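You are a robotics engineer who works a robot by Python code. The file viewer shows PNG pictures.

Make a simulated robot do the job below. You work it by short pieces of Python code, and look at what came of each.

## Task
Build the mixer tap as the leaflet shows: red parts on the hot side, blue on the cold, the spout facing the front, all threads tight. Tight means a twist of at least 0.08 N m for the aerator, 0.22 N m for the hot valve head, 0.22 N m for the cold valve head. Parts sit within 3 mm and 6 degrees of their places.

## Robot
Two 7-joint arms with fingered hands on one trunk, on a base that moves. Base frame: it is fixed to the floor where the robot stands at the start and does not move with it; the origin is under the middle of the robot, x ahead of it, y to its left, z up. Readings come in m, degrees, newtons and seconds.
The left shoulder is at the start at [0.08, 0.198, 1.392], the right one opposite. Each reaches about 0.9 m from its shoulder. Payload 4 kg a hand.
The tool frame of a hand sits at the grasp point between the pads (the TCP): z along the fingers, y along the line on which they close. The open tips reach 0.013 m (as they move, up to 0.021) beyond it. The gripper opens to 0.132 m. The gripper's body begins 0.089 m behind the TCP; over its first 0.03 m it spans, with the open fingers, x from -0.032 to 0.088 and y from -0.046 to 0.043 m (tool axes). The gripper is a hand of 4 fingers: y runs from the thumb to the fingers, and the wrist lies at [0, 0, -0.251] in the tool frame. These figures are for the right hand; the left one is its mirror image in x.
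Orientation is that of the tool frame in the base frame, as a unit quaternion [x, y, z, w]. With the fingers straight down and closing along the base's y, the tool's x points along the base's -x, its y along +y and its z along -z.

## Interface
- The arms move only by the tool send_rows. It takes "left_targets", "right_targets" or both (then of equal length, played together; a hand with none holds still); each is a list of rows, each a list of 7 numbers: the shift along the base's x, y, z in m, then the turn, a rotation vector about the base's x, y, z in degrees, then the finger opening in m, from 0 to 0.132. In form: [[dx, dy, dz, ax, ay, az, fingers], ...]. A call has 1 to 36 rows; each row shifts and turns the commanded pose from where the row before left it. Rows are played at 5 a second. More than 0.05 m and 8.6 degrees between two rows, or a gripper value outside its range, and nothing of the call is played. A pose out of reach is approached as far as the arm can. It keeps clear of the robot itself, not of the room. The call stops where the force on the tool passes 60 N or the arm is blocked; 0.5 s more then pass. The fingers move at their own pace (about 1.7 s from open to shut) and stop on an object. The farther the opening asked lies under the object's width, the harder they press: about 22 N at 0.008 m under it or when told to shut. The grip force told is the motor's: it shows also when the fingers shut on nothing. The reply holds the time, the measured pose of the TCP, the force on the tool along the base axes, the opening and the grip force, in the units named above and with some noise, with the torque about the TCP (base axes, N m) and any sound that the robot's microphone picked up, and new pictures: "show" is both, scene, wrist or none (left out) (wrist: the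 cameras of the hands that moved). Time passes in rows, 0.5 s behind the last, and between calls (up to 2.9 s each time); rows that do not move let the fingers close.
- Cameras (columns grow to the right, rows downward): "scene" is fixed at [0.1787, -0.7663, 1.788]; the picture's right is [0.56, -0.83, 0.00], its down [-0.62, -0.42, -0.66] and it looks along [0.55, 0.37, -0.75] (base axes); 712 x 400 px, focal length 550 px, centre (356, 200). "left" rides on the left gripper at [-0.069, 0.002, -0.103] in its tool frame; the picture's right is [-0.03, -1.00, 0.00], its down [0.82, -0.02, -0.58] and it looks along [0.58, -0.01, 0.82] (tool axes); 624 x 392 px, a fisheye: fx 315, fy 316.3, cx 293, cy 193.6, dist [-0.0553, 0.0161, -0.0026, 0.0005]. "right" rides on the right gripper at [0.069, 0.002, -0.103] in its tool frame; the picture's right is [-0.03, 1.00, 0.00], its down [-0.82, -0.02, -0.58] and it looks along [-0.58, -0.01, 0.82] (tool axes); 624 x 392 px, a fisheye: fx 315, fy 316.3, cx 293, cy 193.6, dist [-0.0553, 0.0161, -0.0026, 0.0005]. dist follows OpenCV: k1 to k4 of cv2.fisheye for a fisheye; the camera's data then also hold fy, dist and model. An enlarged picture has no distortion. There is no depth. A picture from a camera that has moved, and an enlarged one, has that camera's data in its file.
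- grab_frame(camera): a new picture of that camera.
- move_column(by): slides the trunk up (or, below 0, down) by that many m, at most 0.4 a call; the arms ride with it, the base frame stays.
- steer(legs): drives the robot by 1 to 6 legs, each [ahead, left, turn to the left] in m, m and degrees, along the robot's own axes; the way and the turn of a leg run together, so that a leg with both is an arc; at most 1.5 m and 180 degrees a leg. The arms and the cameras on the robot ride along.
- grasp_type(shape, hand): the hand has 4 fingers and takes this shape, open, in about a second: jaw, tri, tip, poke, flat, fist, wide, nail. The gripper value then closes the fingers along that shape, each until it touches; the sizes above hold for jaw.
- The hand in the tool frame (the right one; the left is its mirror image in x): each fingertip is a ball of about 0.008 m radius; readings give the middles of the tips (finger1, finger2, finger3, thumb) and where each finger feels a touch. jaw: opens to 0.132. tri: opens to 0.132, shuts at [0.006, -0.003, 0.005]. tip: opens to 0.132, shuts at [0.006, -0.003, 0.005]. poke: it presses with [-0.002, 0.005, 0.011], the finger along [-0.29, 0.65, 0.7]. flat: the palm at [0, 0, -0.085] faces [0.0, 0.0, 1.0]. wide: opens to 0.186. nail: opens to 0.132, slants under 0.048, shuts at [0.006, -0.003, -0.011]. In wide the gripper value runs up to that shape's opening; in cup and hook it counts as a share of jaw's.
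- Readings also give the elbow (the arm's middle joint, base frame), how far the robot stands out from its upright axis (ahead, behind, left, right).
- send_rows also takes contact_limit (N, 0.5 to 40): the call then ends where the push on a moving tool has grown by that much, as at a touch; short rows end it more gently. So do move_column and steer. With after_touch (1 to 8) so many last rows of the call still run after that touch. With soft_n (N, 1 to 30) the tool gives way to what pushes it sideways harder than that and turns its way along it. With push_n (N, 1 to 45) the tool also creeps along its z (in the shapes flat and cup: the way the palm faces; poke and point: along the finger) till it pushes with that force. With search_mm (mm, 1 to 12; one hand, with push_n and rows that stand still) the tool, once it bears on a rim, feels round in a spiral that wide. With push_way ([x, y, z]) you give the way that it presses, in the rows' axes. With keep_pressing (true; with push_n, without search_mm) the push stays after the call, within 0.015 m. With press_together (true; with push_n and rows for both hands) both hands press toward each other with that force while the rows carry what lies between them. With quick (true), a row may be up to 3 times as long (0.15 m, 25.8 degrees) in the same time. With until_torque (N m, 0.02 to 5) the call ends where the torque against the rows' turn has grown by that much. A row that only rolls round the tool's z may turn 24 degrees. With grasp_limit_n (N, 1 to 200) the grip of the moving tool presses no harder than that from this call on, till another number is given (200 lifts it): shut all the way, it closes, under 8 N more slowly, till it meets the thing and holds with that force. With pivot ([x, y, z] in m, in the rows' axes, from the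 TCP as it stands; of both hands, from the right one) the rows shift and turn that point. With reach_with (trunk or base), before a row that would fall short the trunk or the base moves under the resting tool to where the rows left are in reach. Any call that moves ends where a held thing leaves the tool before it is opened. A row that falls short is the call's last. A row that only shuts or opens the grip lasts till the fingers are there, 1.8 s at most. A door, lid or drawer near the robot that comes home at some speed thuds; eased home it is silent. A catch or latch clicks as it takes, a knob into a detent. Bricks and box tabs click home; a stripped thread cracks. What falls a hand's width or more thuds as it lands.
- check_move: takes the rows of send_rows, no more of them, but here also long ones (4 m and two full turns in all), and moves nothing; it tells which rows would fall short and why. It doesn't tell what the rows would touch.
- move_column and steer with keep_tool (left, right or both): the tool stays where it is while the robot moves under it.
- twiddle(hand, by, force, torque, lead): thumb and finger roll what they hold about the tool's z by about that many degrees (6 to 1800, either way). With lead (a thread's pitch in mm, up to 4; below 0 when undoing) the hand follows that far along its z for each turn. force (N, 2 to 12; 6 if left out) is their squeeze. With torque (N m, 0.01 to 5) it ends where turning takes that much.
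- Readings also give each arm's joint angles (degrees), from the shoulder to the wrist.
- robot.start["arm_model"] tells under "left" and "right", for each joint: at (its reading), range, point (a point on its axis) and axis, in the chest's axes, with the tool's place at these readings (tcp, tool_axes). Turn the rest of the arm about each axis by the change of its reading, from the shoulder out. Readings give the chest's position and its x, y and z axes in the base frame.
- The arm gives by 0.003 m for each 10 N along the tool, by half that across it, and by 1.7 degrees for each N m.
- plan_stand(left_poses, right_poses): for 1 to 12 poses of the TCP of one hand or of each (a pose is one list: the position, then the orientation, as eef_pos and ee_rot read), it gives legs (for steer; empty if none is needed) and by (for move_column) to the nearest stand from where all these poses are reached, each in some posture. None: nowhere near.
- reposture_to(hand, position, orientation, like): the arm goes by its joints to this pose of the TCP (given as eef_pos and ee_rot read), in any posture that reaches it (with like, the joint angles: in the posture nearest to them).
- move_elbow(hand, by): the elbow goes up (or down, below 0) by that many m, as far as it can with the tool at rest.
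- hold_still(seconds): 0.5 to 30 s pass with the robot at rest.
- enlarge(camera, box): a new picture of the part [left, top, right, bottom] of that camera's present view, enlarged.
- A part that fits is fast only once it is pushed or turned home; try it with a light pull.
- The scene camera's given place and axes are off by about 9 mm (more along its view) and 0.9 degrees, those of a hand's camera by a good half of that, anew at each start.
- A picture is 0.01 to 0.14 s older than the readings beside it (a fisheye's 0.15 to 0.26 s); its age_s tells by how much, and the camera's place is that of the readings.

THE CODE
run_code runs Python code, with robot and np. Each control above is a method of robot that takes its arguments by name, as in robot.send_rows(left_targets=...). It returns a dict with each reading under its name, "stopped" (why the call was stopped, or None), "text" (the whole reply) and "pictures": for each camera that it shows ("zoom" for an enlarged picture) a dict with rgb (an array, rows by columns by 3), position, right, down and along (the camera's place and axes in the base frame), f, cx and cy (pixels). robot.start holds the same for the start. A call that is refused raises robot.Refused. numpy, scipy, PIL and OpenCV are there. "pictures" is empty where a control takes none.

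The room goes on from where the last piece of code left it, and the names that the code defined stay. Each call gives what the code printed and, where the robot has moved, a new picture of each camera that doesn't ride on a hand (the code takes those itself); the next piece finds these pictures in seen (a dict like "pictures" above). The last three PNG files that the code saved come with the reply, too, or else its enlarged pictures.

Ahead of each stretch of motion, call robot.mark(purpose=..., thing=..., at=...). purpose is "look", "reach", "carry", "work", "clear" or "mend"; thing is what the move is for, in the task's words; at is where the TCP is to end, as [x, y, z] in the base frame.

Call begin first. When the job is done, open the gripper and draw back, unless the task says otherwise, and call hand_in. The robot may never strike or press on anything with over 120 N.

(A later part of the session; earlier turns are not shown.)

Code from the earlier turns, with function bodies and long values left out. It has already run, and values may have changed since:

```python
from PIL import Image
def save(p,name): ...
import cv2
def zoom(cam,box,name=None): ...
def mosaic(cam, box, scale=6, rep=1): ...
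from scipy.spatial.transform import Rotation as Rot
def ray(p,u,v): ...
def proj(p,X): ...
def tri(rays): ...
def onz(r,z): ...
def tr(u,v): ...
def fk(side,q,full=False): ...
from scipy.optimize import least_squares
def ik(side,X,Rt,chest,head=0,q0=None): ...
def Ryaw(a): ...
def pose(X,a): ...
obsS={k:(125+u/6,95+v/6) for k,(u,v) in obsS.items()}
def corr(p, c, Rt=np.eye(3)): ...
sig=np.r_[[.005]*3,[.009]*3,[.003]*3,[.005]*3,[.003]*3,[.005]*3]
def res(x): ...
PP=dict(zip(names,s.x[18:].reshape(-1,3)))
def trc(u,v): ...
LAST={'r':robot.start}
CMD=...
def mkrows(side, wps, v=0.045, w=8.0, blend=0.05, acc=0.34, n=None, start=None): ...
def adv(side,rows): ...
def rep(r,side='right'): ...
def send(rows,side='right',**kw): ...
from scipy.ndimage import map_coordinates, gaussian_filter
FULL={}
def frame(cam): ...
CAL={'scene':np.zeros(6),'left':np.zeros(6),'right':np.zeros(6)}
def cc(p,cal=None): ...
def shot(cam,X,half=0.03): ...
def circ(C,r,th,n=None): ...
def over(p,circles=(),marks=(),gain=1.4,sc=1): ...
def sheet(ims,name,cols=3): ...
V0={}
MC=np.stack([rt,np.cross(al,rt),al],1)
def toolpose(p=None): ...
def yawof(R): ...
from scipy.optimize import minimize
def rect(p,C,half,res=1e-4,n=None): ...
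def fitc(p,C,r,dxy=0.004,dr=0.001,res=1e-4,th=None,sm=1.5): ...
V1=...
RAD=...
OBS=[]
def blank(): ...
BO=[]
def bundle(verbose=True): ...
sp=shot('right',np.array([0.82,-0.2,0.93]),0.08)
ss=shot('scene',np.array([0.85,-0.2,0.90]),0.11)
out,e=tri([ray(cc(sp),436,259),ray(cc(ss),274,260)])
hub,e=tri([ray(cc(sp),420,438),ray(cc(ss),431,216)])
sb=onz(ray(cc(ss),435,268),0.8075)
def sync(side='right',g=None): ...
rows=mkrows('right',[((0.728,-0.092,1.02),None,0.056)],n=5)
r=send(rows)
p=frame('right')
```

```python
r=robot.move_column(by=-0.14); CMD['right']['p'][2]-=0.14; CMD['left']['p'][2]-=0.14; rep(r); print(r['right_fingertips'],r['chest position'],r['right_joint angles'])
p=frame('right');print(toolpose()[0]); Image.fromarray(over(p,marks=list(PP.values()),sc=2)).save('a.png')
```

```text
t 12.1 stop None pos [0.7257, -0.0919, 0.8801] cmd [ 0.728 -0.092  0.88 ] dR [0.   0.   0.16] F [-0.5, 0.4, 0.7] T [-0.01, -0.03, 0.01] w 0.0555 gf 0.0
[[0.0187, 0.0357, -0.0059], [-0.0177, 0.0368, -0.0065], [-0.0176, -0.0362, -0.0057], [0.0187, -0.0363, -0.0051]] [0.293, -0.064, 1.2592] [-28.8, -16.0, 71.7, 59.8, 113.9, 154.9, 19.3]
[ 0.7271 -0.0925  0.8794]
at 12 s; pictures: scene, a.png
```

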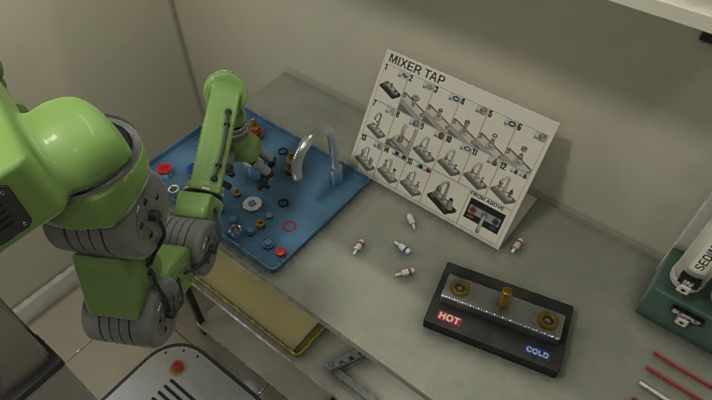

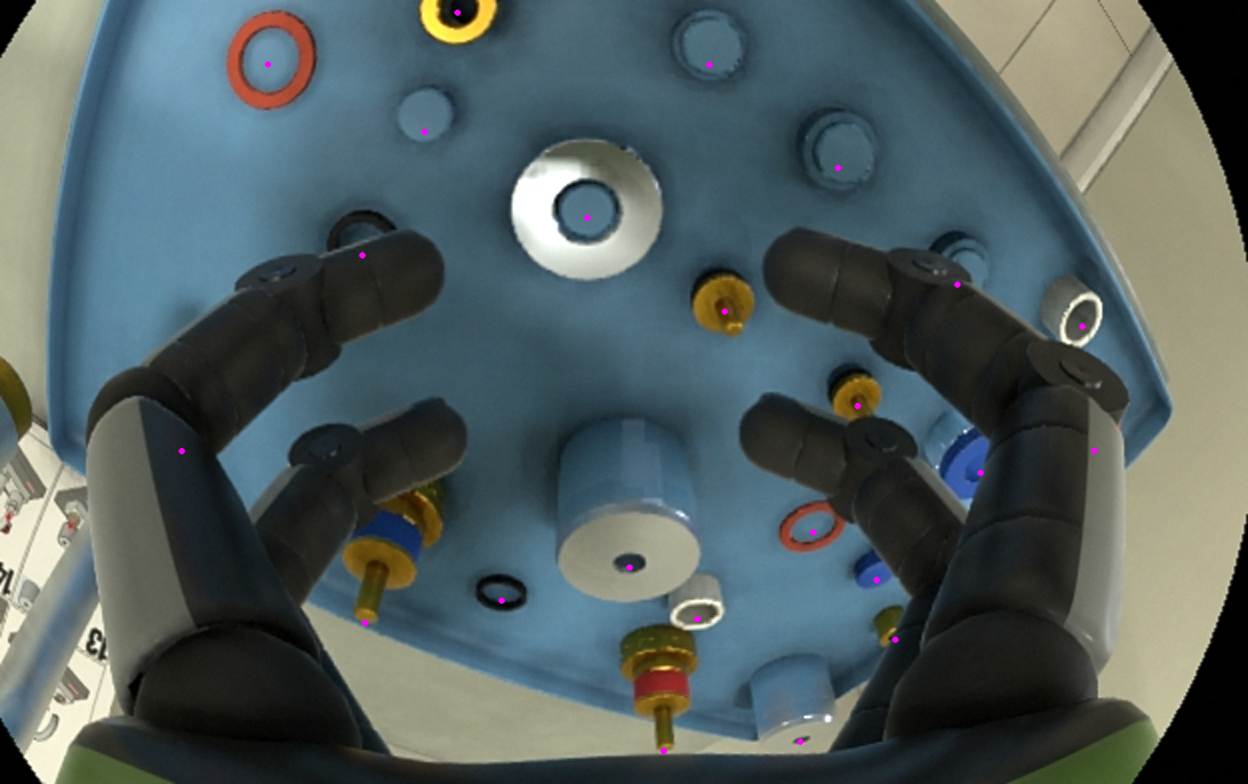

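```python
P,R=toolpose(); tips=np.array(r['right_fingertips']); W=P+tips@R.T
a=shot('right',W[0],0.025);b=shot('right',W[3],0.025); s_=shot('scene',P+[0,0,0.02],0.07)
def ball(p,C,rad=0.008): return (C,rad,C-cc(p)['position'])
sheet([over(a,[ball(a,w) for w in W],gain=2.2),over(b,[ball(b,w) for w in W],gain=2.2),over(s_,[ball(s_,w) for w in W],gain=1.8)],'a.png',cols=2)
V2={k:shot('right',PP[k],0.035) for k in ['flange','w1','j1','sh1','w2','sl1','o2','sl2']}
for k,p in V2.items():
    C,r_,s_=fitc(p,PP[k],{'o2':.0125,'sl1':.0125,'sl2':.0125,'j1':.0095}.get(k,RAD[k]),0.004,0.0008); print(k,((C-PP[k])*1000).round(1),round(r_*2000,1),round(s_,2))
```

```text
flange [-1.2 -0.8  0. ] 42.7 1.07
w1 [-1.3 -0.3  0. ] 31.7 0.98
j1 [-1.5 -1.1  0. ] 18.7 1.01
sh1 [-2.7 -1.5  0. ] 46.2 0.78
w2 [-1.9 -1.7  0. ] 31.7 0.79
sl1 [-1.  -2.6  0. ] 24.8 1.1
o2 [-2.8 -1.4  0. ] 24.7 0.83
sl2 [-2.9 -2.   0. ] 24.8 1.11
at 12 s; pictures: a.png
```

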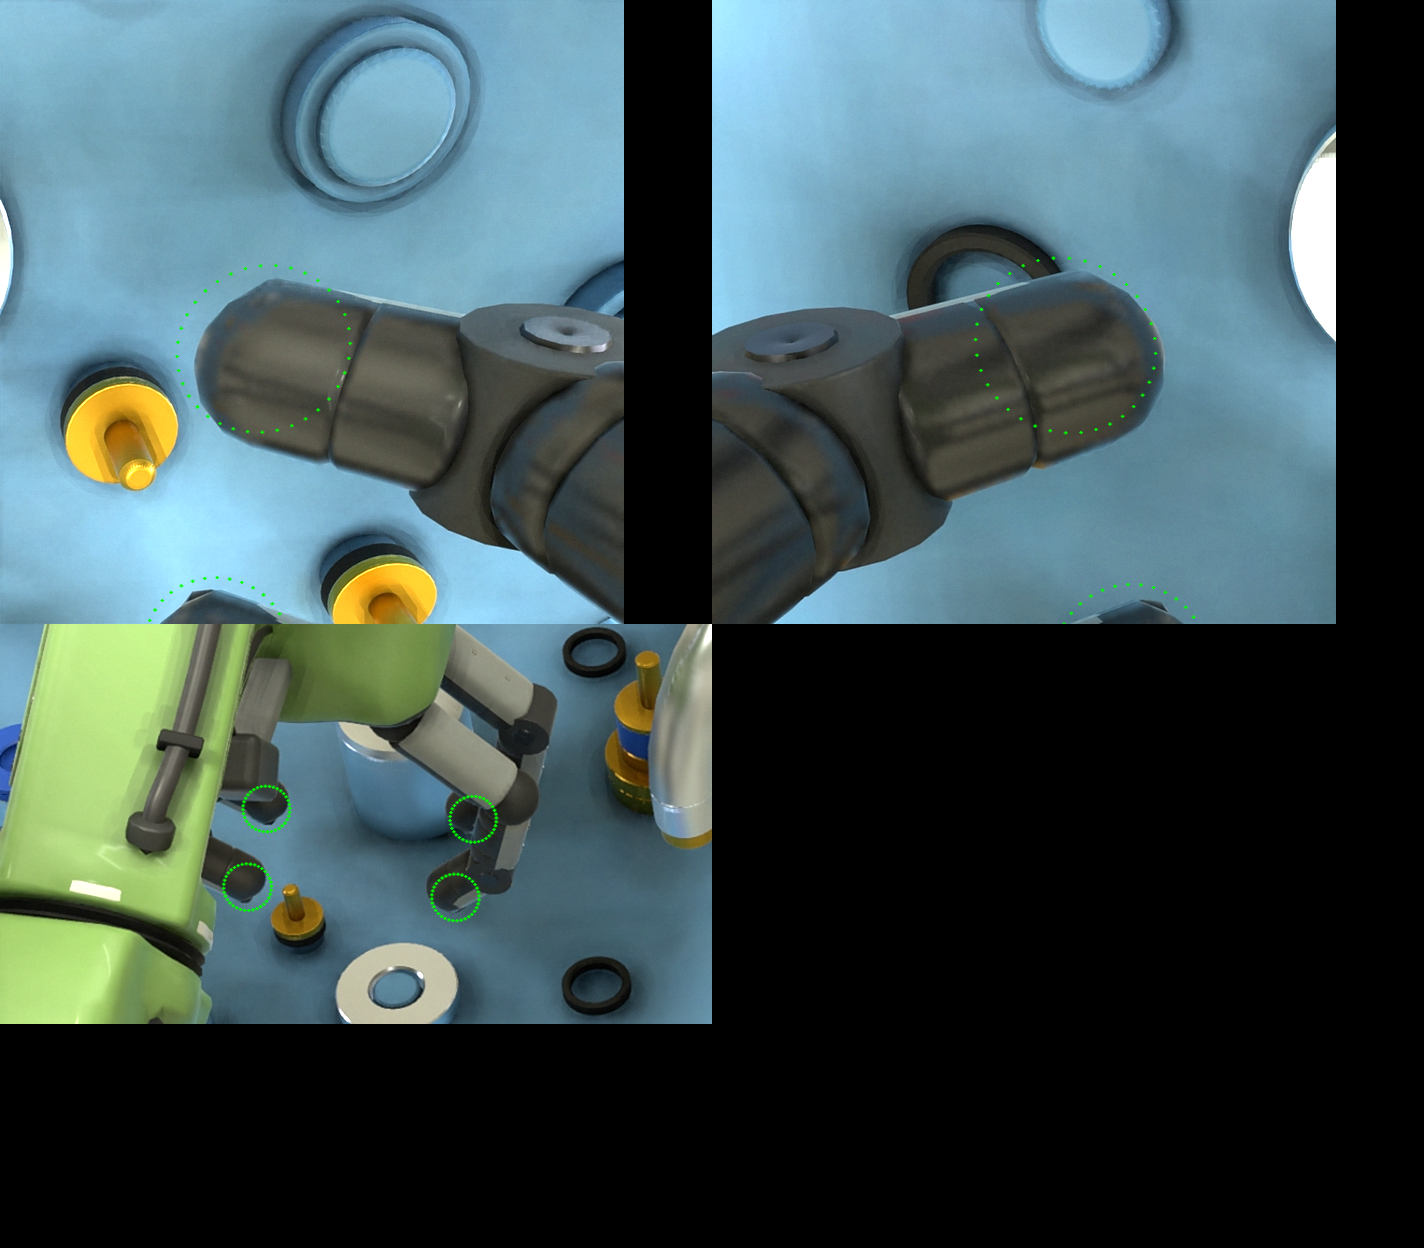

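```python
RAD.update({'o1':.0125,'o2':.0125,'sl1':.0125,'sl2':.0125,'j1':.0095,'j2':.0095,'seat1':.01,'seat2':.01,'kb':.018,'kr':.018,'aer':.0135,'cr':.011,'cb':.011})
for k,p in V2.items():
    C,r_,s_=fitc(p,PP[k],RAD[k],0.004,0.0008); BO.append((k,p,proj(cc(p),C)[0],{'o':.0006}.get(k[0],.0002)))
TO=[(a,np.array([0.018,0.036,-0.0058]),(275,362)),(b,np.array([0.018,-0.036,-0.0058]),(370,355))]
def vid(p): return (p['cam'],)+tuple(np.round(p['position'],4))
VOFF={}
def bundle(verbose=True):
    nm=sorted(set(b[0] for b in BO)); cams=['scene','left','right']; vs=sorted(set(vid(b[1]) for b in BO if b[1]['cam']!='scene')); nv=len(vs)
    def res(x):
        cal={c:x[6*i:6*i+6] for i,c in enumerate(cams)}; V=dict(zip(vs,x[18:18+6*nv].reshape(-1,6))); X=dict(zip(nm,x[18+6*nv:].reshape(-1,3))); r=[]
        for k,p,uv,s in BO:
            c=cal[p['cam']]+V.get(vid(p),0); q=corr(p,c,p['Rc']); r.append((proj(q,X[k])[0]-uv)/q['f']*np.linalg.norm(X[k]-q['position'])/s)
        for p,t,uv in TO:
            P,R=toolpose(p); q=cc(p,cal); r.append((proj(q,P+R@t)[0]-uv)/q['f']*0.12/0.0004)
        r+=[x[:18]/sig,(x[18:18+6*nv].reshape(-1,6)/[.0009,.0009,.0009,.0012,.0012,.0012]).ravel()]
        r.append(np.array([X[a][2]-X[b][2] for a,b in(('w1','w2'),('o1','o2'),('cr','cb'),('seat1','seat2'),('kr','kb'),('sl1','sl2'),('j1','j2'),('sh1','sh2'),('hot','cold'),('hbt','hrt')) if a in X and b in X])/.0003)
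        r.append(np.array([X[k][2]-PP[k][2] for k in nm])/.02)
        return np.concatenate(r)
    s=least_squares(res,np.r_[np.concatenate([CAL[c] for c in cams]),np.zeros(6*nv),np.concatenate([PP[k] for k in nm])],loss='soft_l1',x_scale=1e-3,max_nfev=25)
    for i,c in enumerate(cams): CAL[c]=s.x[6*i:6*i+6]
    VOFF.update(zip(vs,s.x[18:18+6*nv].reshape(-1,6)))
    for k,X in zip(nm,s.x[18+6*nv:].reshape(-1,3)): PP[k]=X
    sd=np.sqrt(np.diag(np.linalg.inv(s.jac.T@s.jac)))
    print('cost',s.cost,len(s.fun)-len(s.x),'right cal tool',MC@CAL['right'][:3],CAL['right'][3:],'sd',sd[12:18])
    if verbose: print({k:PP[k].round(4).tolist() for k in nm}); print(np.array([VOFF[v] for v in vs])*1000)
    rr=s.fun[:2*len(BO)].reshape(-1,2); print('bad',[(b[0],b[1]['cam'],e.round(1).tolist()) for b,e in zip(BO,rr) if np.abs(e).max()>2.5])
bundle()
C,r_,s_=fitc(V2['flange'],PP['flange'],.0215,0.004,0.0008);print(C,r_,C-toolpose()[0])
Image.fromarray(over(V2['flange'],[(C,r_),(C,0.0095),(C-[0,0,.007],.022)],gain=1)).save('a.png')
```

```text
cost 13.42588065162171 82 right cal tool [-0.0067 -0.0043 -0.0039] [ 0.0092  0.0038 -0.0056] sd [0.0004 0.0005 0.0007 0.0025 0.0024 0.0026]
{'aer': [0.6446, -0.1207, 0.8238], 'cb': [0.8062, 0.1097, 0.8174], 'cr': [0.6559, -0.2402, 0.8174], 'flange': [0.7271, -0.0967, 0.8142], 'j1': [0.7303, -0.0469, 0.8195], 'j2': [0.7351, 0.0179, 0.8195], 'kb': [0.7274, 0.0875, 0.8289], 'kr': [0.686, 0.1467, 0.8289], 'o1': [0.7711, -0.1528, 0.8113], 'o2': [0.9065, -0.0423, 0.8113], 'seat1': [0.6897, -0.1553, 0.822], 'seat2': [0.8384, 0.1647, 0.8219], 'sh1': [0.8105, -0.0334, 0.8536], 'sh2': [0.9108, 0.149, 0.8536], 'sl1': [0.6537, 0.0837, 0.8219], 'sl2': [0.8621, 0.0381, 0.8219], 'w1': [0.7266, -0.2068, 0.8084], 'w2': [0.8008, 0.0604, 0.8084]}
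[[ 0.0503  0.1062  0.1961 -0.2571  0.0771  0.1829]
 [-0.0875 -0.1723  0.2497  0.3683 -0.2821  0.8577]
 [-0.075   1.2813 -0.0356 -0.3023  0.2568  0.127 ]
 [ 0.0432 -0.1589 -0.1311  0.1668  0.181  -1.175 ]]
bad []
[ 0.7257 -0.0974  0.8142] 0.02174570757522101 [-0.0015 -0.0049 -0.0653]
at 12 s; pictures: a.png
```

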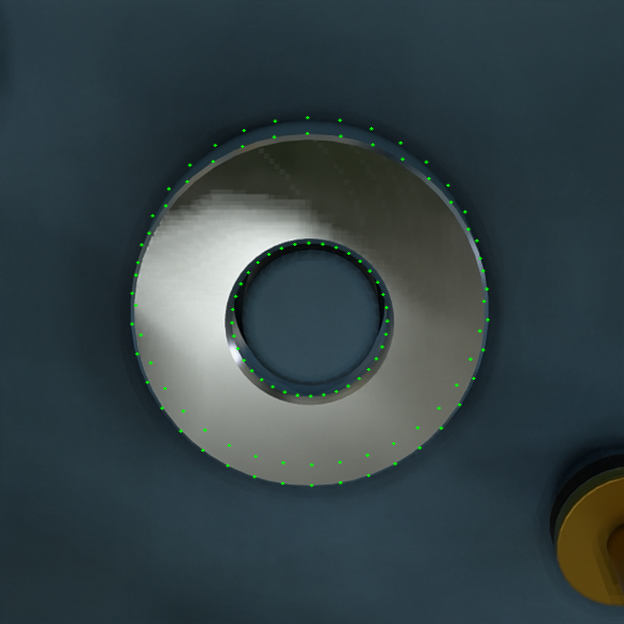

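```python
def intool(p,u,v,x=None,z=None):
    P,R=toolpose(p); o,d=ray(cc(p),u,v); o=R.T@(o-P); d=R.T@d
    return o+d*((x-o[0])/d[0] if x is not None else (z-o[2])/d[2])
p=FULL['right']
for u,v in [(277,272),(925,263),(135,380),(1078,370)]: print(intool(p,u/2,v/2,x=0.0275))
for u,v in [(325,443),(880,438)]: print(intool(p,u/2,v/2,x=-0.0085))
p1=V1['flange']; pf=dict(FULL['right']); pf.update(position=p1['position'],Rc=p1['Rc'],right=p1['Rc'][:,0],down=p1['Rc'][:,1],along=p1['Rc'][:,2])
print('open')
for u,v in [(210,275),(988,266),(160,372),(1052,355)]: print(intool(pf,u/2,v/2,x=0.0275))
blank()
```

```text
[ 0.0275 -0.0521 -0.0235]
[ 0.0275  0.0512 -0.0232]
[ 0.0275 -0.0613 -0.0535]
[ 0.0275  0.0615 -0.0544]
[-0.0085 -0.0533 -0.0219]
[-0.0085  0.0517 -0.023 ]
open
[ 0.0275 -0.0672 -0.0216]
[ 0.0275  0.0657 -0.0221]
[ 0.0275 -0.0576 -0.0519]
[ 0.0275  0.0589 -0.0508]
at 12 s; pictures: z.png
```

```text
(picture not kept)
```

```python
FLOOR=0.8078
PP['hb']=PP['hbt']+[-0.005,-0.0015,0];PP['hr']=PP['hrt']+[-0.005,-0.002,0]
for k in ['p1','p2','p3','p4','p5','p6']: PP[k]=onz(ray(cc(FULL['scene']),*obsS[k]),0.8145)
SPB=np.array([0.9015,-0.2128,FLOOR]); SPO=np.array([0.7745,-0.2057,0.9222])
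GONE=set()
def spout_pts(base,out):
    d=np.r_[(out-base)[:2],0];L=np.linalg.norm(d);d/=L; zc=out[2]+0.016
    P=[np.r_[base[:2],z] for z in np.arange(base[2],zc,0.005)]+[np.r_[base[:2],zc]+d*L/2*(1-np.cos(t))+[0,0,L/2*np.sin(t)] for t in np.linspace(0,np.pi,40)]+[out+[0,0,z] for z in (0,.005,.01)]
    return np.array(P)
EXTRA=[]; SP=[spout_pts(SPB,SPO)]
def cyls():
    o=[(k,PP[k],RAD[k]+.0005) for k in RAD if k not in GONE]
    o+=[(k,PP[k]+[0,0,.016],.0035) for k in('j1','j2') if k not in GONE]
    o+=[(k,PP[k],.0125) for k in['p1','p2','p3','p4','p5']]+[('p6',PP['p6']-[0,0,.002],.009)]
    for k in('hb','hr'):
        if k not in GONE: o+=[(k,np.r_[PP[k][:2],z],r_) for z,r_ in((.872,.004),(.851,.014),(.827,.02))]
    if 'spout' not in GONE: o.append(('hub',SPB+[0,0,.05],.016))
    return o+EXTRA
def handpts(g,shape='nail'):
    y=g/2+.008
    if shape=='nail':
        zt=np.interp(g,[0,.056,.09],[-.011,-.006,.005]); ch=[(y,zt,.008),(y+.017,zt-.018,.011),(min(.062,y+.034),-.055,.012),(.03,-.095,.014)]
    else: ch=[(y,.005,.008),(y+.003,-.021,.011),(min(.06,y+.02),-.05,.012),(.03,-.095,.014)]
    o=[]
    for a,b in zip(ch[:-1],ch[1:]):
        for t in np.linspace(0,1,5):
            c=np.array(a)*(1-t)+np.array(b)*t
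            o+=[(sx*.018,sy*c[0],c[1],c[2]) for sx in(1,-1) for sy in(1,-1)]
    o+=[(x,y_,z,.015) for x in(-.02,0,.02) for y_ in(-.03,0,.03) for z in(-.1,-.125)]+[(x,0,z,.018) for x in(.05,.072) for z in(-.105,-.125)]
    return np.array(o)
def clear(P,R,g,shape='nail',skip=()):
    h=handpts(g,shape); Wp=np.array(P)+h[:,:3]@R.T; best=(9,'')
    for k,C,r_ in cyls():
        if k in skip: continue
        dh=np.maximum(np.linalg.norm(Wp[:,:2]-C[:2],axis=1)-r_,0); dz=np.maximum(Wp[:,2]-C[2],0)
        best=min(best,(float((np.hypot(dh,dz)-h[:,3]).min()),k))
    if 'spoutarch' not in skip: best=min(best,(float((np.linalg.norm(Wp[:,None]-SP[0][None],axis=2)-h[:,3:4]-.012).min()),'spoutarch'))
    return round(best[0]*1000,1),best[1]
def scan(k,g,xoff,z,shape='nail',yaws=range(-105,121,15)):
    print(k,[(a,)+clear(np.r_[PP[k][:2],z]-Ryaw(a)@[xoff,0,0],Ryaw(a),g,shape,(k,)) for a in yaws])
scan('flange',.044,0,FLOOR+.002); scan('flange',.044,0,FLOOR+.002,yaws=range(-15,16,3))
for k in('o1','o2','sl1','sl2'): scan(k,.035,0.018,FLOOR+.002)
Image.fromarray(over(p,[(c[1],c[2]) for c in cyls()],marks=SP[0],sc=2)).save('a.png')
```

```text
flange [(-105, 4.7, 'p3'), (-90, 6.2, 'p3'), (-75, 1.9, 'p3'), (-60, 2.1, 'p3'), (-45, -3.2, 'j1'), (-30, -9.8, 'j1'), (-15, -6.0, 'j1'), (0, 0.5, 'j1'), (15, -11.0, 'j1'), (30, -5.9, 'j1'), (45, 1.0, 'j1'), (60, 1.4, 'p3'), (75, 4.7, 'p3'), (90, 6.2, 'p3'), (105, 1.9, 'p3'), (120, 2.1, 'p3')]
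flange [(-15, -6.0, 'j1'), (-12, -3.4, 'j1'), (-9, -0.8, 'j1'), (-6, 1.8, 'j1'), (-3, 3.0, 'j1'), (0, 0.5, 'j1'), (3, -2.1, 'j1'), (6, -4.7, 'j1'), (9, -7.3, 'j1'), (12, -9.9, 'j1'), (15, -11.0, 'j1')]
o1 [(-105, -9.0, 'spoutarch'), (-90, -11.5, 'spoutarch'), (-75, -9.4, 'spoutarch'), (-60, -15.2, 'spoutarch'), (-45, -21.1, 'spoutarch'), (-30, -10.3, 'spoutarch'), (-15, -6.6, 'spoutarch'), (0, -3.4, 'spoutarch'), (15, -3.4, 'spoutarch'), (30, 0.8, 'spoutarch'), (45, 7.5, 'spoutarch'), (60, 1.1, 'spoutarch'), (75, -12.4, 'spoutarch'), (90, -25.6, 'spoutarch'), (105, -19.1, 'spoutarch'), (120, -5.5, 'spoutarch')]
o2 [(-105, 6.8, 'sh1'), (-90, -1.5, 'hb'), (-75, -9.8, 'hb'), (-60, -10.1, 'hb'), (-45, 0.7, 'hb'), (-30, -2.9, 'hb'), (-15, 3.3, 'hb'), (0, 11.6, 'hr'), (15, 9.9, 'hr'), (30, 2.6, 'hr'), (45, 7.6, 'hr'), (60, 15.5, 'sh1'), (75, 6.8, 'sh1'), (90, 5.6, 'sh1'), (105, 0.2, 'sh1'), (120, -4.0, 'sh1')]
sl1 [(-105, 0.8, 'p1'), (-90, 3.6, 'kb'), (-75, 5.4, 'kb'), (-60, -2.7, 'kb'), (-45, -6.7, 'kb'), (-30, -2.5, 'kb'), (-15, 2.9, 'kr'), (0, -3.9, 'kr'), (15, -8.0, 'kr'), (30, -4.7, 'kr'), (45, -6.2, 'kb'), (60, -4.3, 'kb'), (75, 2.9, 'kb'), (90, -0.9, 'kr'), (105, -8.0, 'kr'), (120, -6.6, 'kr')]
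sl2 [(-105, -4.3, 'hr'), (-90, -11.5, 'hr'), (-75, -11.5, 'hr'), (-60, -11.5, 'hr'), (-45, -11.2, 'hr'), (-30, -11.2, 'hr'), (-15, -9.5, 'hr'), (0, -8.3, 'hr'), (15, 0.1, 'hr'), (30, -8.7, 'hr'), (45, -9.5, 'hr'), (60, -11.2, 'hr'), (75, -11.2, 'hr'), (90, -11.5, 'hr'), (105, -11.5, 'hr'), (120, -11.5, 'hr')]
at 12 s; pictures: a.png
```

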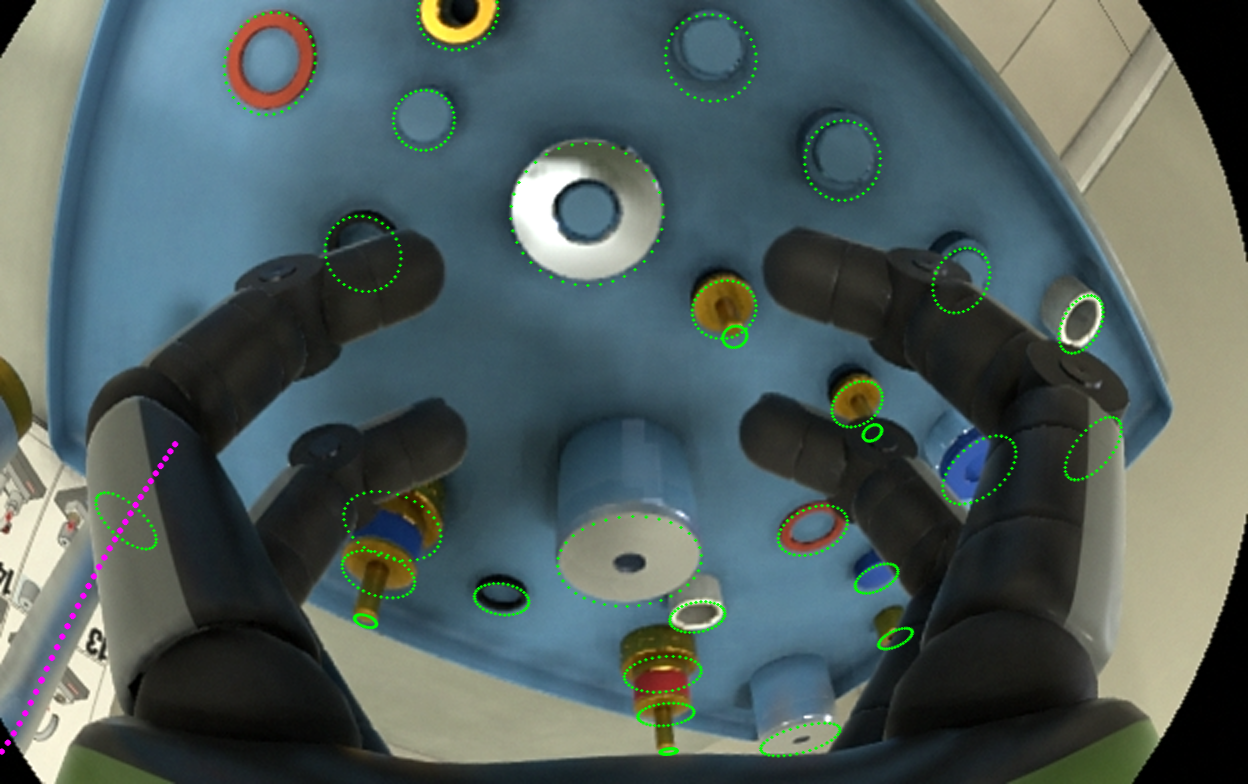

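```python
def go(wps,side='right',kw={},**k):
    rows=mkrows(side,wps,**k)
    for i in range(0,len(rows),36):
        r=send(rows[i:i+36],side,**kw)
        if r['stopped']: break
    frame('right'); return r
rel=C-toolpose()[0]; c=CMD['right']['p'].copy(); Pf=c+rel
r=go([(Pf+[0,0,0.035],Ryaw(-3),0.044),(Pf+[0,0,0.0005],Ryaw(-3),0.044)],v=0.02,blend=0.01)
print(r['right_fingertips'])
def measure(k,zrel=None,r=None,dxy=0.004,dr=0.0006,half=None,**kw):
    r=r or RAD[k]; P,R=toolpose(); C0=PP[k].copy()
    if zrel is not None: C0[2]=P[2]+zrel
    p=shot('right',C0,half or r*1.7+.005); C,r_,s_=fitc(p,C0,r,dxy,dr,**kw)
    print(k,'rel',((C-P)*1000).round(1),'tool',(R.T@(C-P)*1000).round(1),'dia',round(r_*2000,2),'score',round(s_,2),'abs',C.round(4)); return C-P,p,(C,r_)
d,p,c_=measure('flange',-0.0005)
sheet([over(p,[c_],gain=1.5),over(FULL['right'],gain=1.5)],'a.png')
```

```text
t 14.2 stop None pos [0.7249, -0.0961, 0.8158] cmd [ 0.7265 -0.0969  0.8152] dR [-0.23  0.12  0.14] F [0.6, 0.5, 0.1] T [0.04, 0.01, 0.0] w 0.043 gf 0.1
  > right joints allow a turn about the tool's z of: [120.0, -250.0]
[[0.0181, 0.0283, -0.0107], [-0.0186, 0.0295, -0.0109], [-0.0188, -0.0291, -0.0108], [0.0185, -0.0301, -0.0111]]
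flange rel [ 1.   0.8 -0.5] tool [-1.   0.8  0.5] dia 43.34 score 1.18 abs [ 0.7237 -0.0959  0.8154]
at 14 s; pictures: scene, a.png
```

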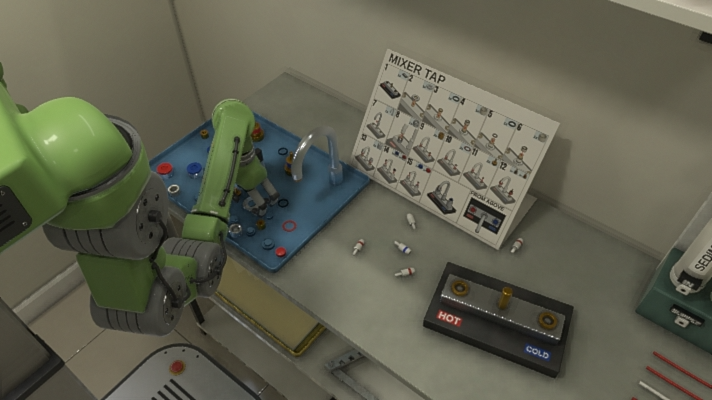

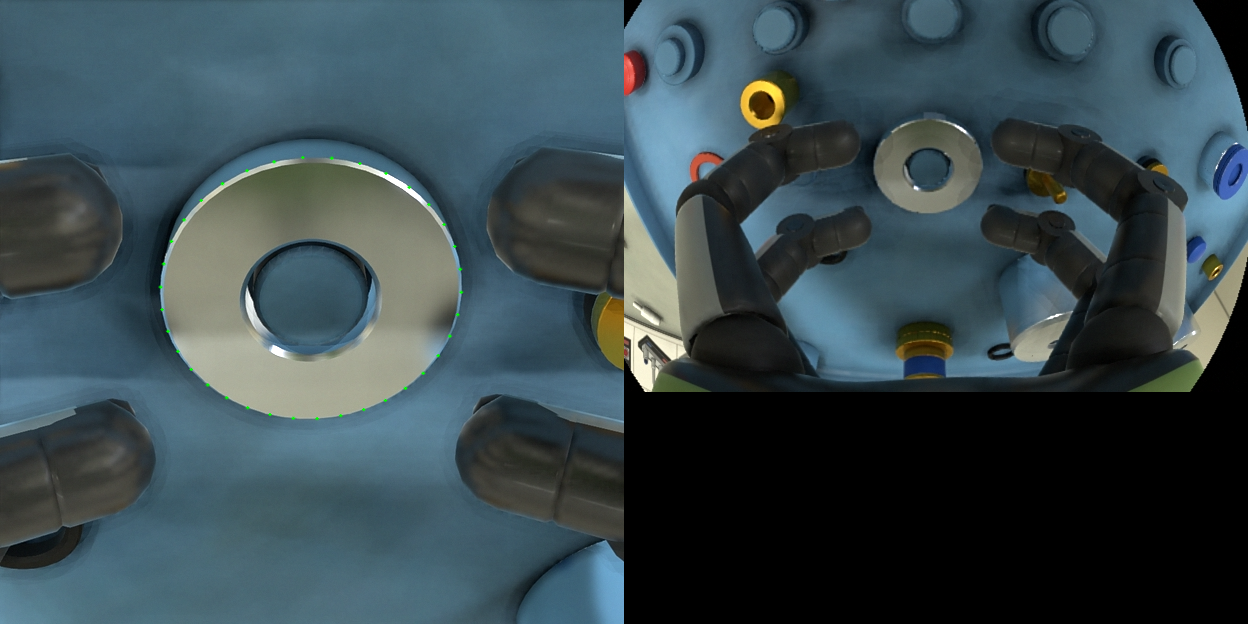

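```python
def still(n,g=None): return [[0,0,0,0,0,0,CMD['right']['g'] if g is None else g] for i in range(n)]
def tipsum(r): 
    print('tips',r['right_fingertips'],[ (k,r[k]) for k in r if 'touch' in k])
r=send([[0.001,0.0008,-0.002,0,0,0,0.044]]+still(4),push_n=3); z_contact=r['right_eef_pos'][2]; tipsum(r)
r=send(still(3,0.0),push_n=3,grasp_limit_n=8); tipsum(r)
frame('right'); print(toolpose()[0])
d,p,c_=measure('flange',0.0075)
sheet([over(p,[c_],gain=1.5),over(FULL['right'],gain=1.5)],'a.png')
```

```text
t 15.5 stop None pos [0.7255, -0.0946, 0.8067] cmd [ 0.7275 -0.0961  0.8132] dR [-0.11  0.12  0.14] F [0.1, 0.4, -0.3] T [0.01, 0.02, -0.02] w 0.043 gf 0.1
  > right joints allow a turn about the tool's z of: [120.0, -250.0]
tips [[0.0181, 0.0302, -0.0106], [-0.0178, 0.0305, -0.0111], [-0.0178, -0.0302, -0.0109], [0.0185, -0.0301, -0.0111]] []
t 17.5 stop None pos [0.7256, -0.0943, 0.8068] cmd [ 0.7275 -0.0961  0.8132] dR [-0.12 -0.23  0.02] F [-0.5, -0.5, 2.6] T [-0.04, -0.02, -0.01] w 0.0265 gf 8.7
  > right joints allow a turn about the tool's z of: [120.0, -250.0]
tips [[0.0183, 0.0206, -0.0112], [-0.0183, 0.02, -0.0111], [-0.0181, -0.0214, -0.0114], [0.0185, -0.0227, -0.0112]] [('right_touch', [[0.0146, 0.0154, -0.0034], [-0.0136, 0.0151, -0.0029], [-0.0135, -0.0168, -0.0028], [0.013, -0.0183, -0.0038]])]
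[ 0.7237 -0.0959  0.8068]
flange rel [-0.5 -1.   7.5] tool [ 0.5 -1.1 -7.5] dia 43.85 score 1.08 abs [ 0.7232 -0.0969  0.8143]
at 18 s; pictures: scene, a.png
```

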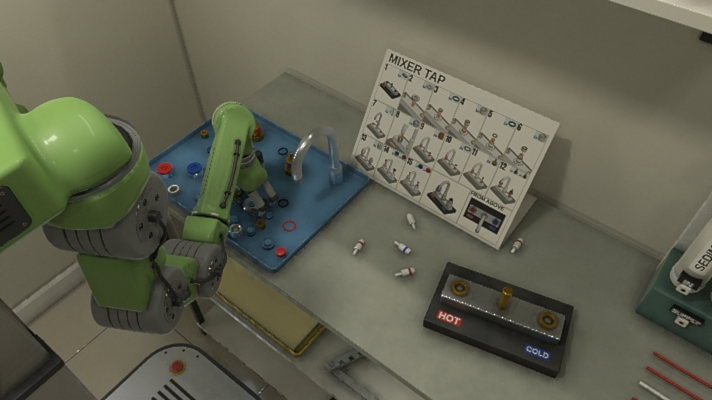

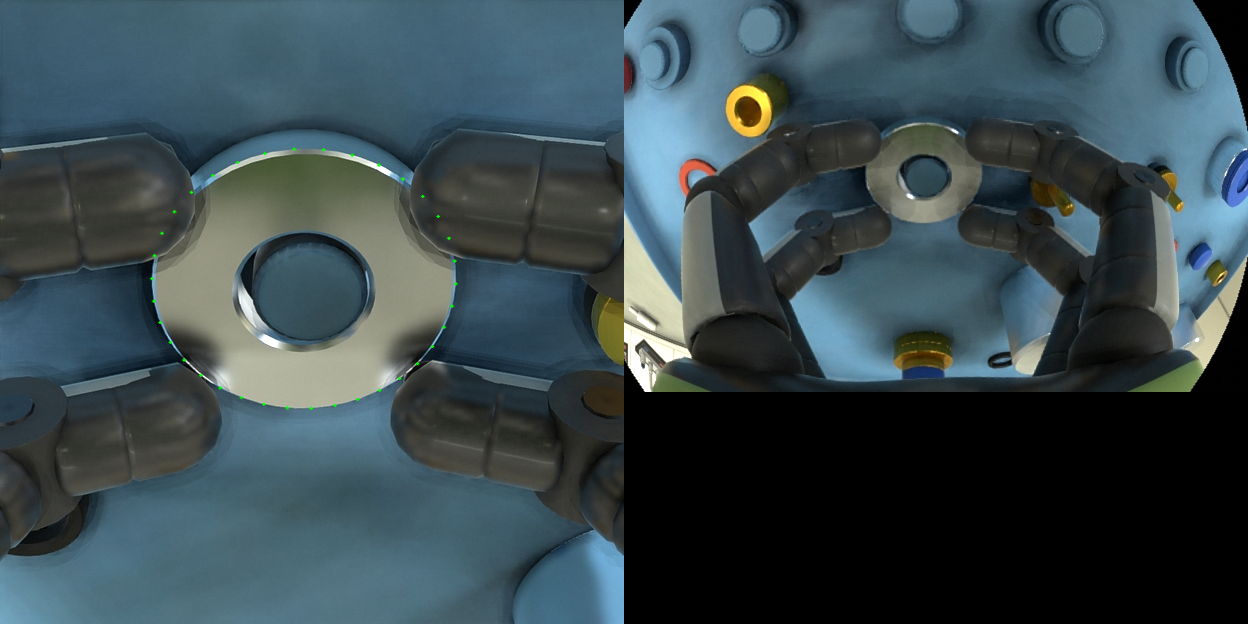

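```python
Sc=cc(FULL['scene'])
def bd(u,v): return ray(Sc,415+u/6,250+v/6)
def up(X,r):
    o,d=r; t=((X[:2]-o[:2])@d[:2])/(d[:2]@d[:2]); return o+t*d
BENCH=FLOOR-0.003
a=onz(bd(47,458),BENCH); a2=up(a,bd(55,412)); b=onz(bd(842,770),BENCH); b2=up(b,bd(864,731)); print(a,a2,b,b2)
zp=(a2[2]+b2[2])/2
a=onz(bd(151,314),zp); a2=up(a,bd(157,269)); b=onz(bd(846,574),zp); b2=up(b,bd(866,532)); print(a,a2,b,b2)
zd=(a2[2]+b2[2])/2
a=onz(bd(524,331),zd); a2=up(a,bd(555,244)); print(a,a2)
PP['pin']=a2; PP['hot']=onz(bd(269,224),zd+.007); PP['cold']=onz(bd(798,418),zd+.007); print(PP['hot'],PP['cold'],np.linalg.norm(PP['hot']-PP['cold']))
RAD.update(pin=.008,hot=.016,cold=.016)
for k in('hot','cold','pin'):
    p=V0['scene',k]; C,r_,s_=fitc(p,PP[k],RAD[k],.003,.0015); print(k,C,r_*2,s_); RAD[k]=r_; BO.append((k,p,proj(cc(p),C)[0],.0003))
sheet([over(V0['scene',k],[(PP[k],RAD[k])])[50:350,200:512] for k in('hot','pin','cold')],'a.png')
```

```text
[ 0.6771 -0.5808  0.8048] [ 0.6771 -0.5807  0.8353] [ 0.7207 -0.8353  0.8048] [ 0.7208 -0.8345  0.8321]
[ 0.727  -0.5889  0.8337] [ 0.7267 -0.5878  0.8613] [ 0.7657 -0.8116  0.8337] [ 0.7658 -0.8105  0.8602]
[ 0.7719 -0.6954  0.8608] [ 0.7718 -0.6947  0.9123]
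[ 0.7578 -0.6112  0.8678] [ 0.7862 -0.7789  0.8678] 0.1701549602380932
hot [ 0.7577 -0.6114  0.8678] 0.031704150710552596 0.6549549455374197
cold [ 0.7865 -0.7794  0.8678] 0.030926346347505827 0.6890555037967874
pin [ 0.7721 -0.6954  0.9123] 0.014900554078366046 0.7404308256413604
at 18 s; pictures: a.png
```

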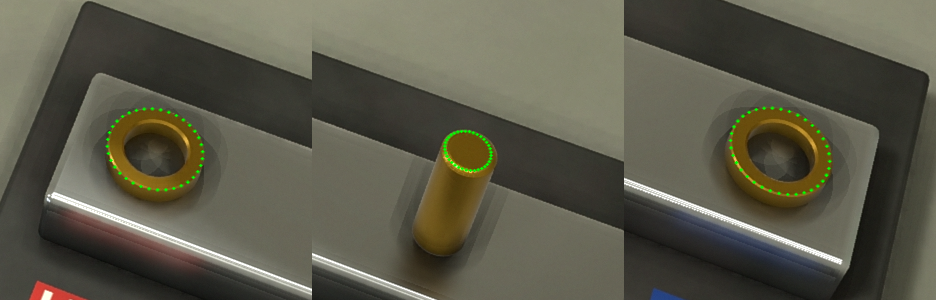

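```python
def meas(r=None):
    r=r or LAST['r']; return (np.array(r['right_eef_pos'])+toolpose()[0])/2
def blend(a=0.5): CMD['right']['p']=CMD['right']['p']*(1-a)+a*meas()
CMD['right']['p']=np.array([0.7245,-0.0955,0.8065])
robot.mark(purpose='carry',thing='flange ring (step 2)',at=[0.772,-0.695,0.86])
c=CMD['right']['p'].copy()
rows=[[0,0,0.005,0,0,0,0.0],[0,0,0.008,0,0,0,0.0]]
st=dict(CMD['right']); st['p']=c+[0,0,.013]
rows+=mkrows('right',[(c+[0,0,0.055],),((0.69,-0.19,0.875),),((0.70,-0.33,0.895),),((0.755,-0.55,0.95),),((0.768,-0.655,0.95),Ryaw(-10))],start=st,blend=0.05)
print(len(rows),robot.check_move(right_targets=rows)['text'])
def pathclear(rows,g=None,shape='nail',skip=()):
    P=CMD['right']['p'].copy();R=CMD['right']['R'].copy();o=[]
    for w in rows:
        P=P+w[:3];R=Rot.from_rotvec(np.radians(w[3:6])).as_matrix()@R; o.append(clear(P,R,w[6] if g is None else g,shape,skip))
    return o
GONE.add('flange'); print(pathclear(rows,0.027))
```

```text
18 every row is in reach
right fingertips at the last pose, as now bent (base frame): [[0.754, -0.632, 0.961], [0.79, -0.639, 0.961], [0.783, -0.679, 0.961], [0.746, -0.675, 0.961]]
[(3.7, 'j1'), (7.0, 'j1'), (16.9, 'j1'), (33.6, 'spoutarch'), (30.8, 'spoutarch'), (39.3, 'spoutarch'), (37.4, 'spoutarch'), (33.7, 'spoutarch'), (54.6, 'spoutarch'), (87.2, 'spoutarch'), (123.9, 'spoutarch'), (128.1, 'hot'), (104.9, 'hot'), (87.6, 'hot'), (81.9, 'hot'), (60.8, 'pin'), (43.9, 'pin'), (39.5, 'pin')]
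at 18 s; pictures: scene
```

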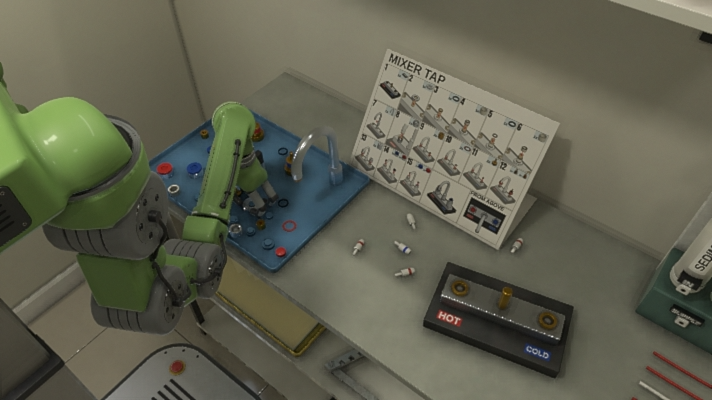

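```python
r=send(rows); frame('right'); tipsum(r); blend(); print(toolpose()[0])
P,R=toolpose()
PP['held']=P+R@[0.0005,-0.001,-0.0087]
dh,p0,c0=measure('held',r=.0217)
outs=[over(p0,[c0])]
for k in('hot','pin','cold'):
    d,p,c_=measure(k,dxy=.005,half=.025); outs.append(over(p,[c_]))
sheet([cv2.resize(i,(416,416)) for i in outs]+[over(FULL['right'])[:,104:520]],'a.png')
```

```text
t 21.6 stop None pos [0.7691, -0.6568, 0.9487] cmd [ 0.768 -0.655  0.95 ] dR [0.25 0.21 0.02] F [-0.4, 0.1, -0.5] T [0.02, 0.02, -0.01] w 0.0264 gf 8.1
  > right joints allow a turn about the tool's z of: [190.0, -180.0]
tips [[0.0183, 0.0206, -0.0112], [-0.0183, 0.02, -0.0111], [-0.0181, -0.0214, -0.0114], [0.0199, -0.0228, -0.0107]] [('right_touch', [[0.0138, 0.0154, -0.0044], [-0.0149, 0.0156, -0.0041], [-0.0137, -0.0172, -0.0025], [0.0137, -0.0171, -0.0045]])]
[ 0.7691 -0.6578  0.95  ]
held rel [-1.  -1.   8.7] tool [ 0.8 -1.1 -8.7] dia 42.37 score 0.78 abs [ 0.7681 -0.6588  0.9587]
hot rel [-11.6  45.7 -82.2] tool [19.1 42.8 82.4] dia 32.28 score 0.94 abs [ 0.7575 -0.6121  0.8678]
pin rel [  6.2 -40.1 -37.7] tool [-13.3 -38.5  37.6] dia 14.46 score 0.43 abs [ 0.7753 -0.6979  0.9123]
cold rel [  19.9 -125.3  -82.2] tool [ -41.8 -120.    81.8] dia 32.24 score 0.37 abs [ 0.789  -0.783   0.8678]
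at 22 s; pictures: scene, a.png
```

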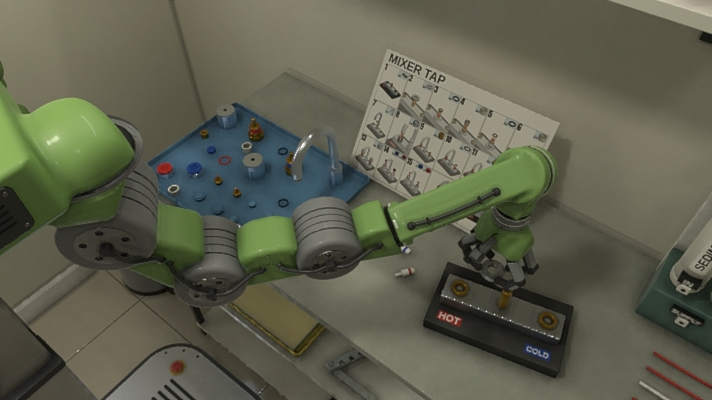

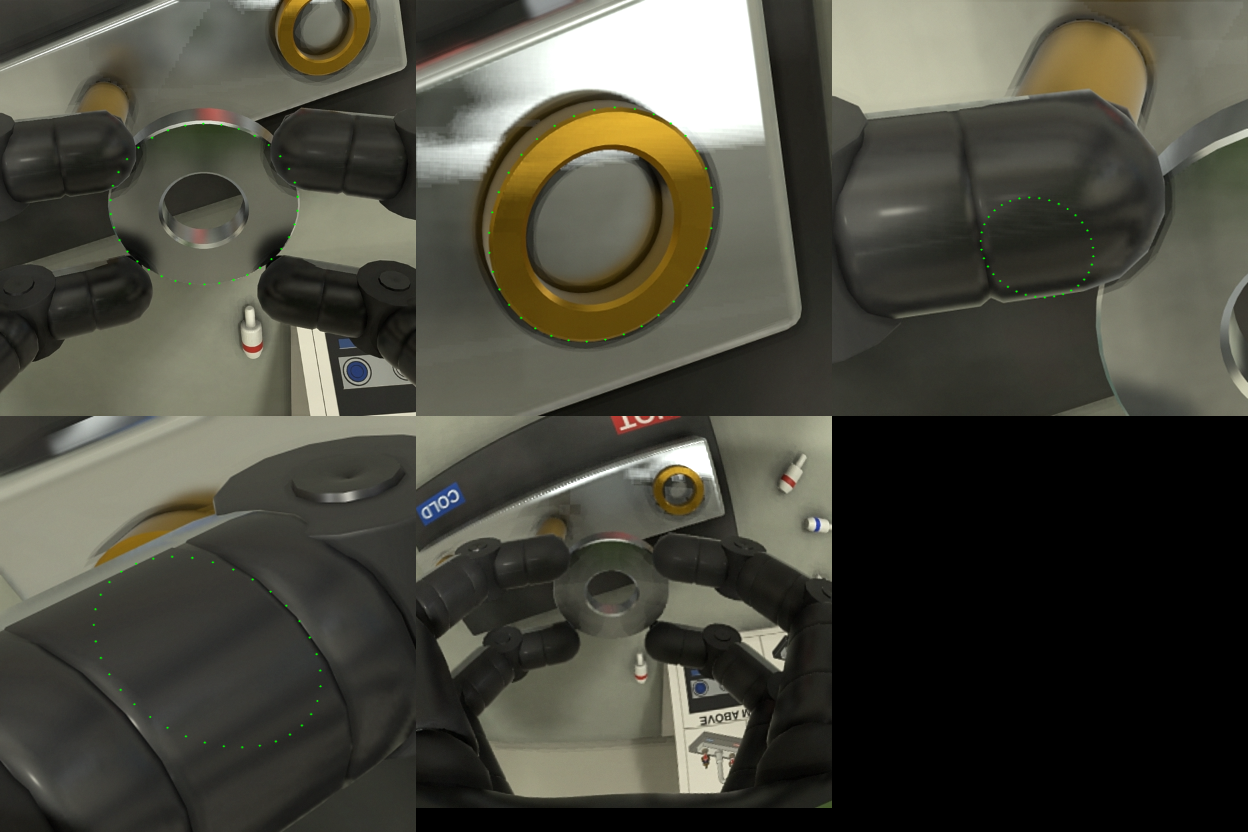

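```python
HELD=np.array([0.0007,-0.0011,-0.0087])
c=CMD['right']['p'].copy()
r=go([(c+[0.0038,-0.0373,-0.015],),(c+[0.0038,-0.0373,-0.034],)],v=0.02,blend=0.015); blend(); print(toolpose()[0])
P,R=toolpose(); PP['held']=P+R@HELD
dh,p0,c0=measure('held',r=.0104,dxy=.002,half=.03)
d,p,c_=measure('hot',dxy=.003,half=.025); d2,p2,c2=measure('cold',dxy=.003,half=.025)
ps=shot('scene',PP['pin'],0.05)
sheet([over(p0,[c0,(PP['pin'],.0075),(PP['pin']-[0,0,.051],.00875)]),over(ps,[(PP['pin'],.0075),(PP['held'],.022)],gain=1.8)[:,44:668],cv2.resize(over(p,[c_]),(400,400)),cv2.resize(over(p2,[c2]),(400,400))],'a.png',cols=2)
```

```text
t 23.7 stop None pos [0.7736, -0.6913, 0.9169] cmd [ 0.7724 -0.6934  0.9157] dR [-0.11  0.01  0.02] F [-0.5, 0.3, -0.8] T [0.0, 0.0, 0.03] w 0.0264 gf 7.6
  > right joints allow a turn about the tool's z of: [170.0, -180.0]
[ 0.773  -0.6912  0.9157]
held rel [-0.9 -1.   8.7] tool [ 0.6 -1.2 -8.7] dia 20.11 score 0.84 abs [ 0.7721 -0.6922  0.9244]
hot rel [-15.3  83.2 -47.9] tool [29.5 79.3 47.8] dia 32.38 score 0.82 abs [ 0.7577 -0.608   0.8678]
cold rel [ 14.5 -86.6 -47.9] tool [-29.1 -82.8  48.1] dia 30.87 score 0.4 abs [ 0.7874 -0.7778  0.8678]
at 24 s; pictures: scene, a.png
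```

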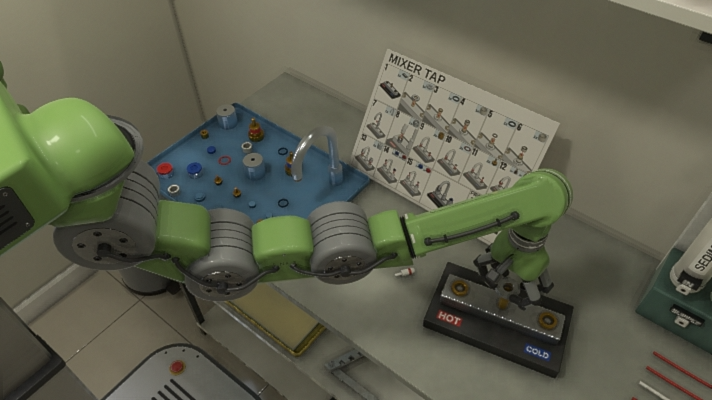

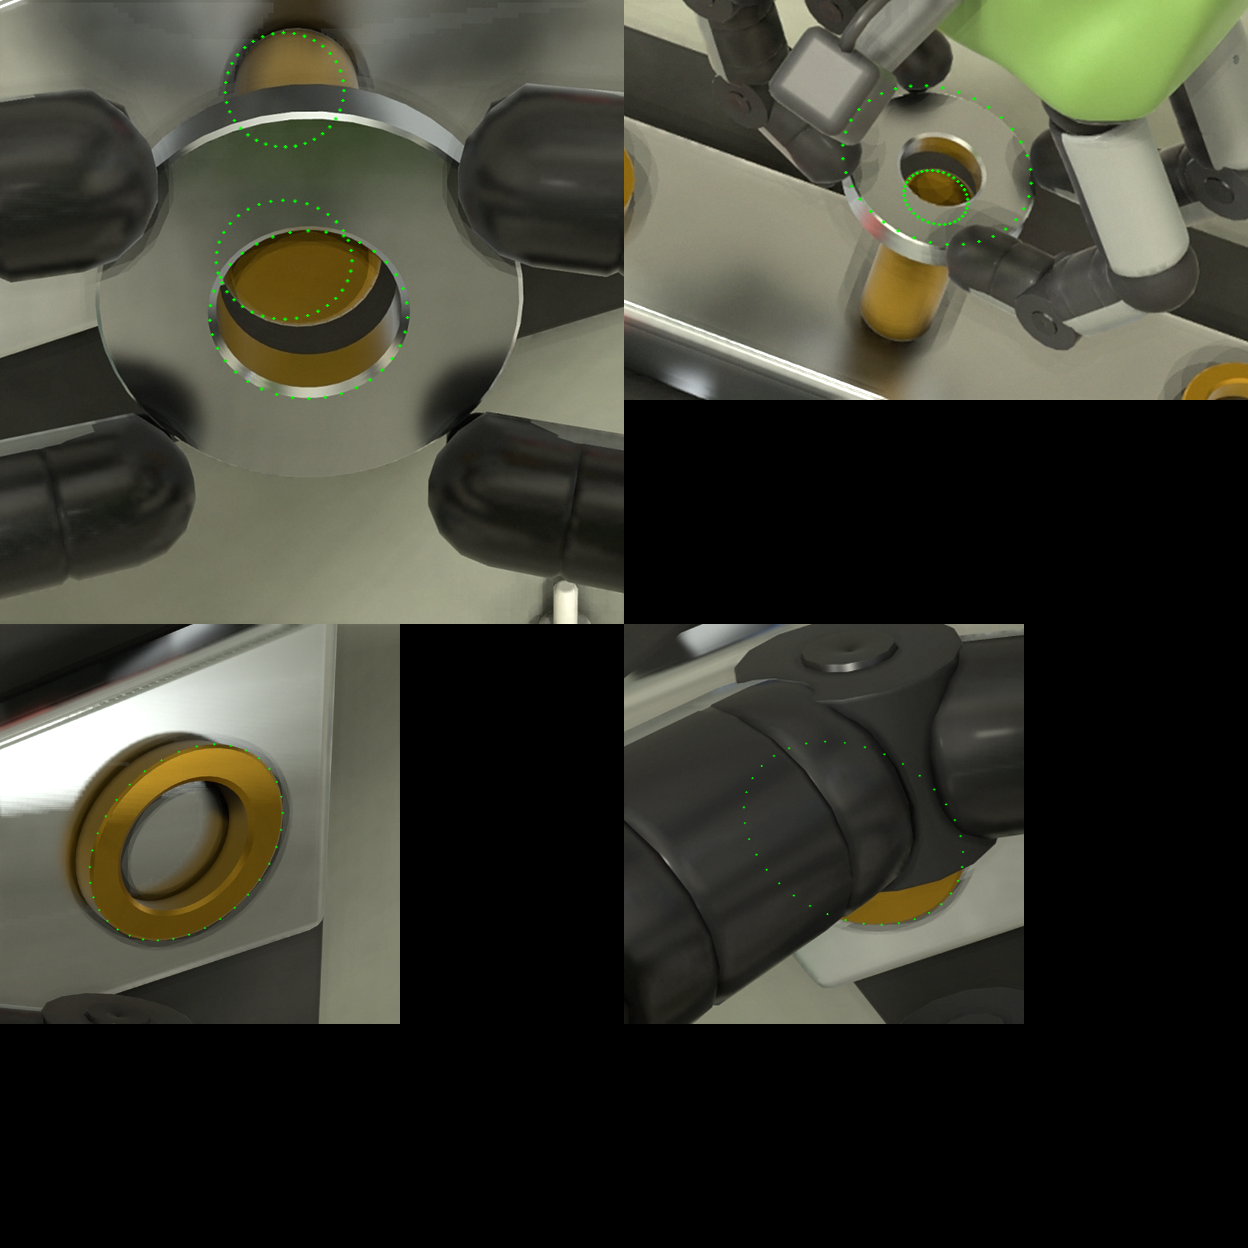

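```python
P,R=toolpose(); ang=np.arctan2(-R[1,0],-R[0,0])
th_far=ang+np.radians(np.linspace(-75,75,50)); th_near=th_far+np.pi
G=P+[-0.001,-0.001,0]
Ct,rt_,s1=fitc(p0,np.r_[G[:2],P[2]-0.0034],.0073,.003,.0006,th=th_far,res=5e-5,sm=2); print('top flat',(Ct-P)*1000,rt_*2000,s1)
Co,ro_,s1=fitc(p0,np.r_[G[:2],P[2]-0.0047],.0088,.003,.0004,th=th_far,res=5e-5,sm=2); print('top outer',(Co-P)*1000,ro_*2000,s1)
Cb,rb_,s1=fitc(p0,np.r_[G[:2],P[2]-0.0549],.0088,.003,.0004,th=th_near,res=5e-5,sm=2); print('base',(Cb-P)*1000,rb_*2000,s1)
Ch,rh_,s1=fitc(p0,PP['held'],.0211,.002,.0004); print('held',(Ch-P)*1000,rh_*2000,s1)
Image.fromarray(over(p0,[(Ct,rt_),(Co,ro_),(Cb,rb_),(Ch,rh_),(Ch-[0,0,.006],.0091)],gain=2,sc=1.5)).save('a.png')
```

```text
top flat [-0.3166 -2.3606 -3.4   ] 15.788233048999786 0.7653863125909388
top outer [-0.5901 -1.8476 -4.7   ] 18.209276798662643 1.0287125777761335
base [ -1.2089  -1.7477 -54.9   ] 17.87404872239422 0.794449919912521
held [-1.464  -0.9185  8.701 ] 43.15931541097021 0.8050126498669716
at 24 s; pictures: a.png
```

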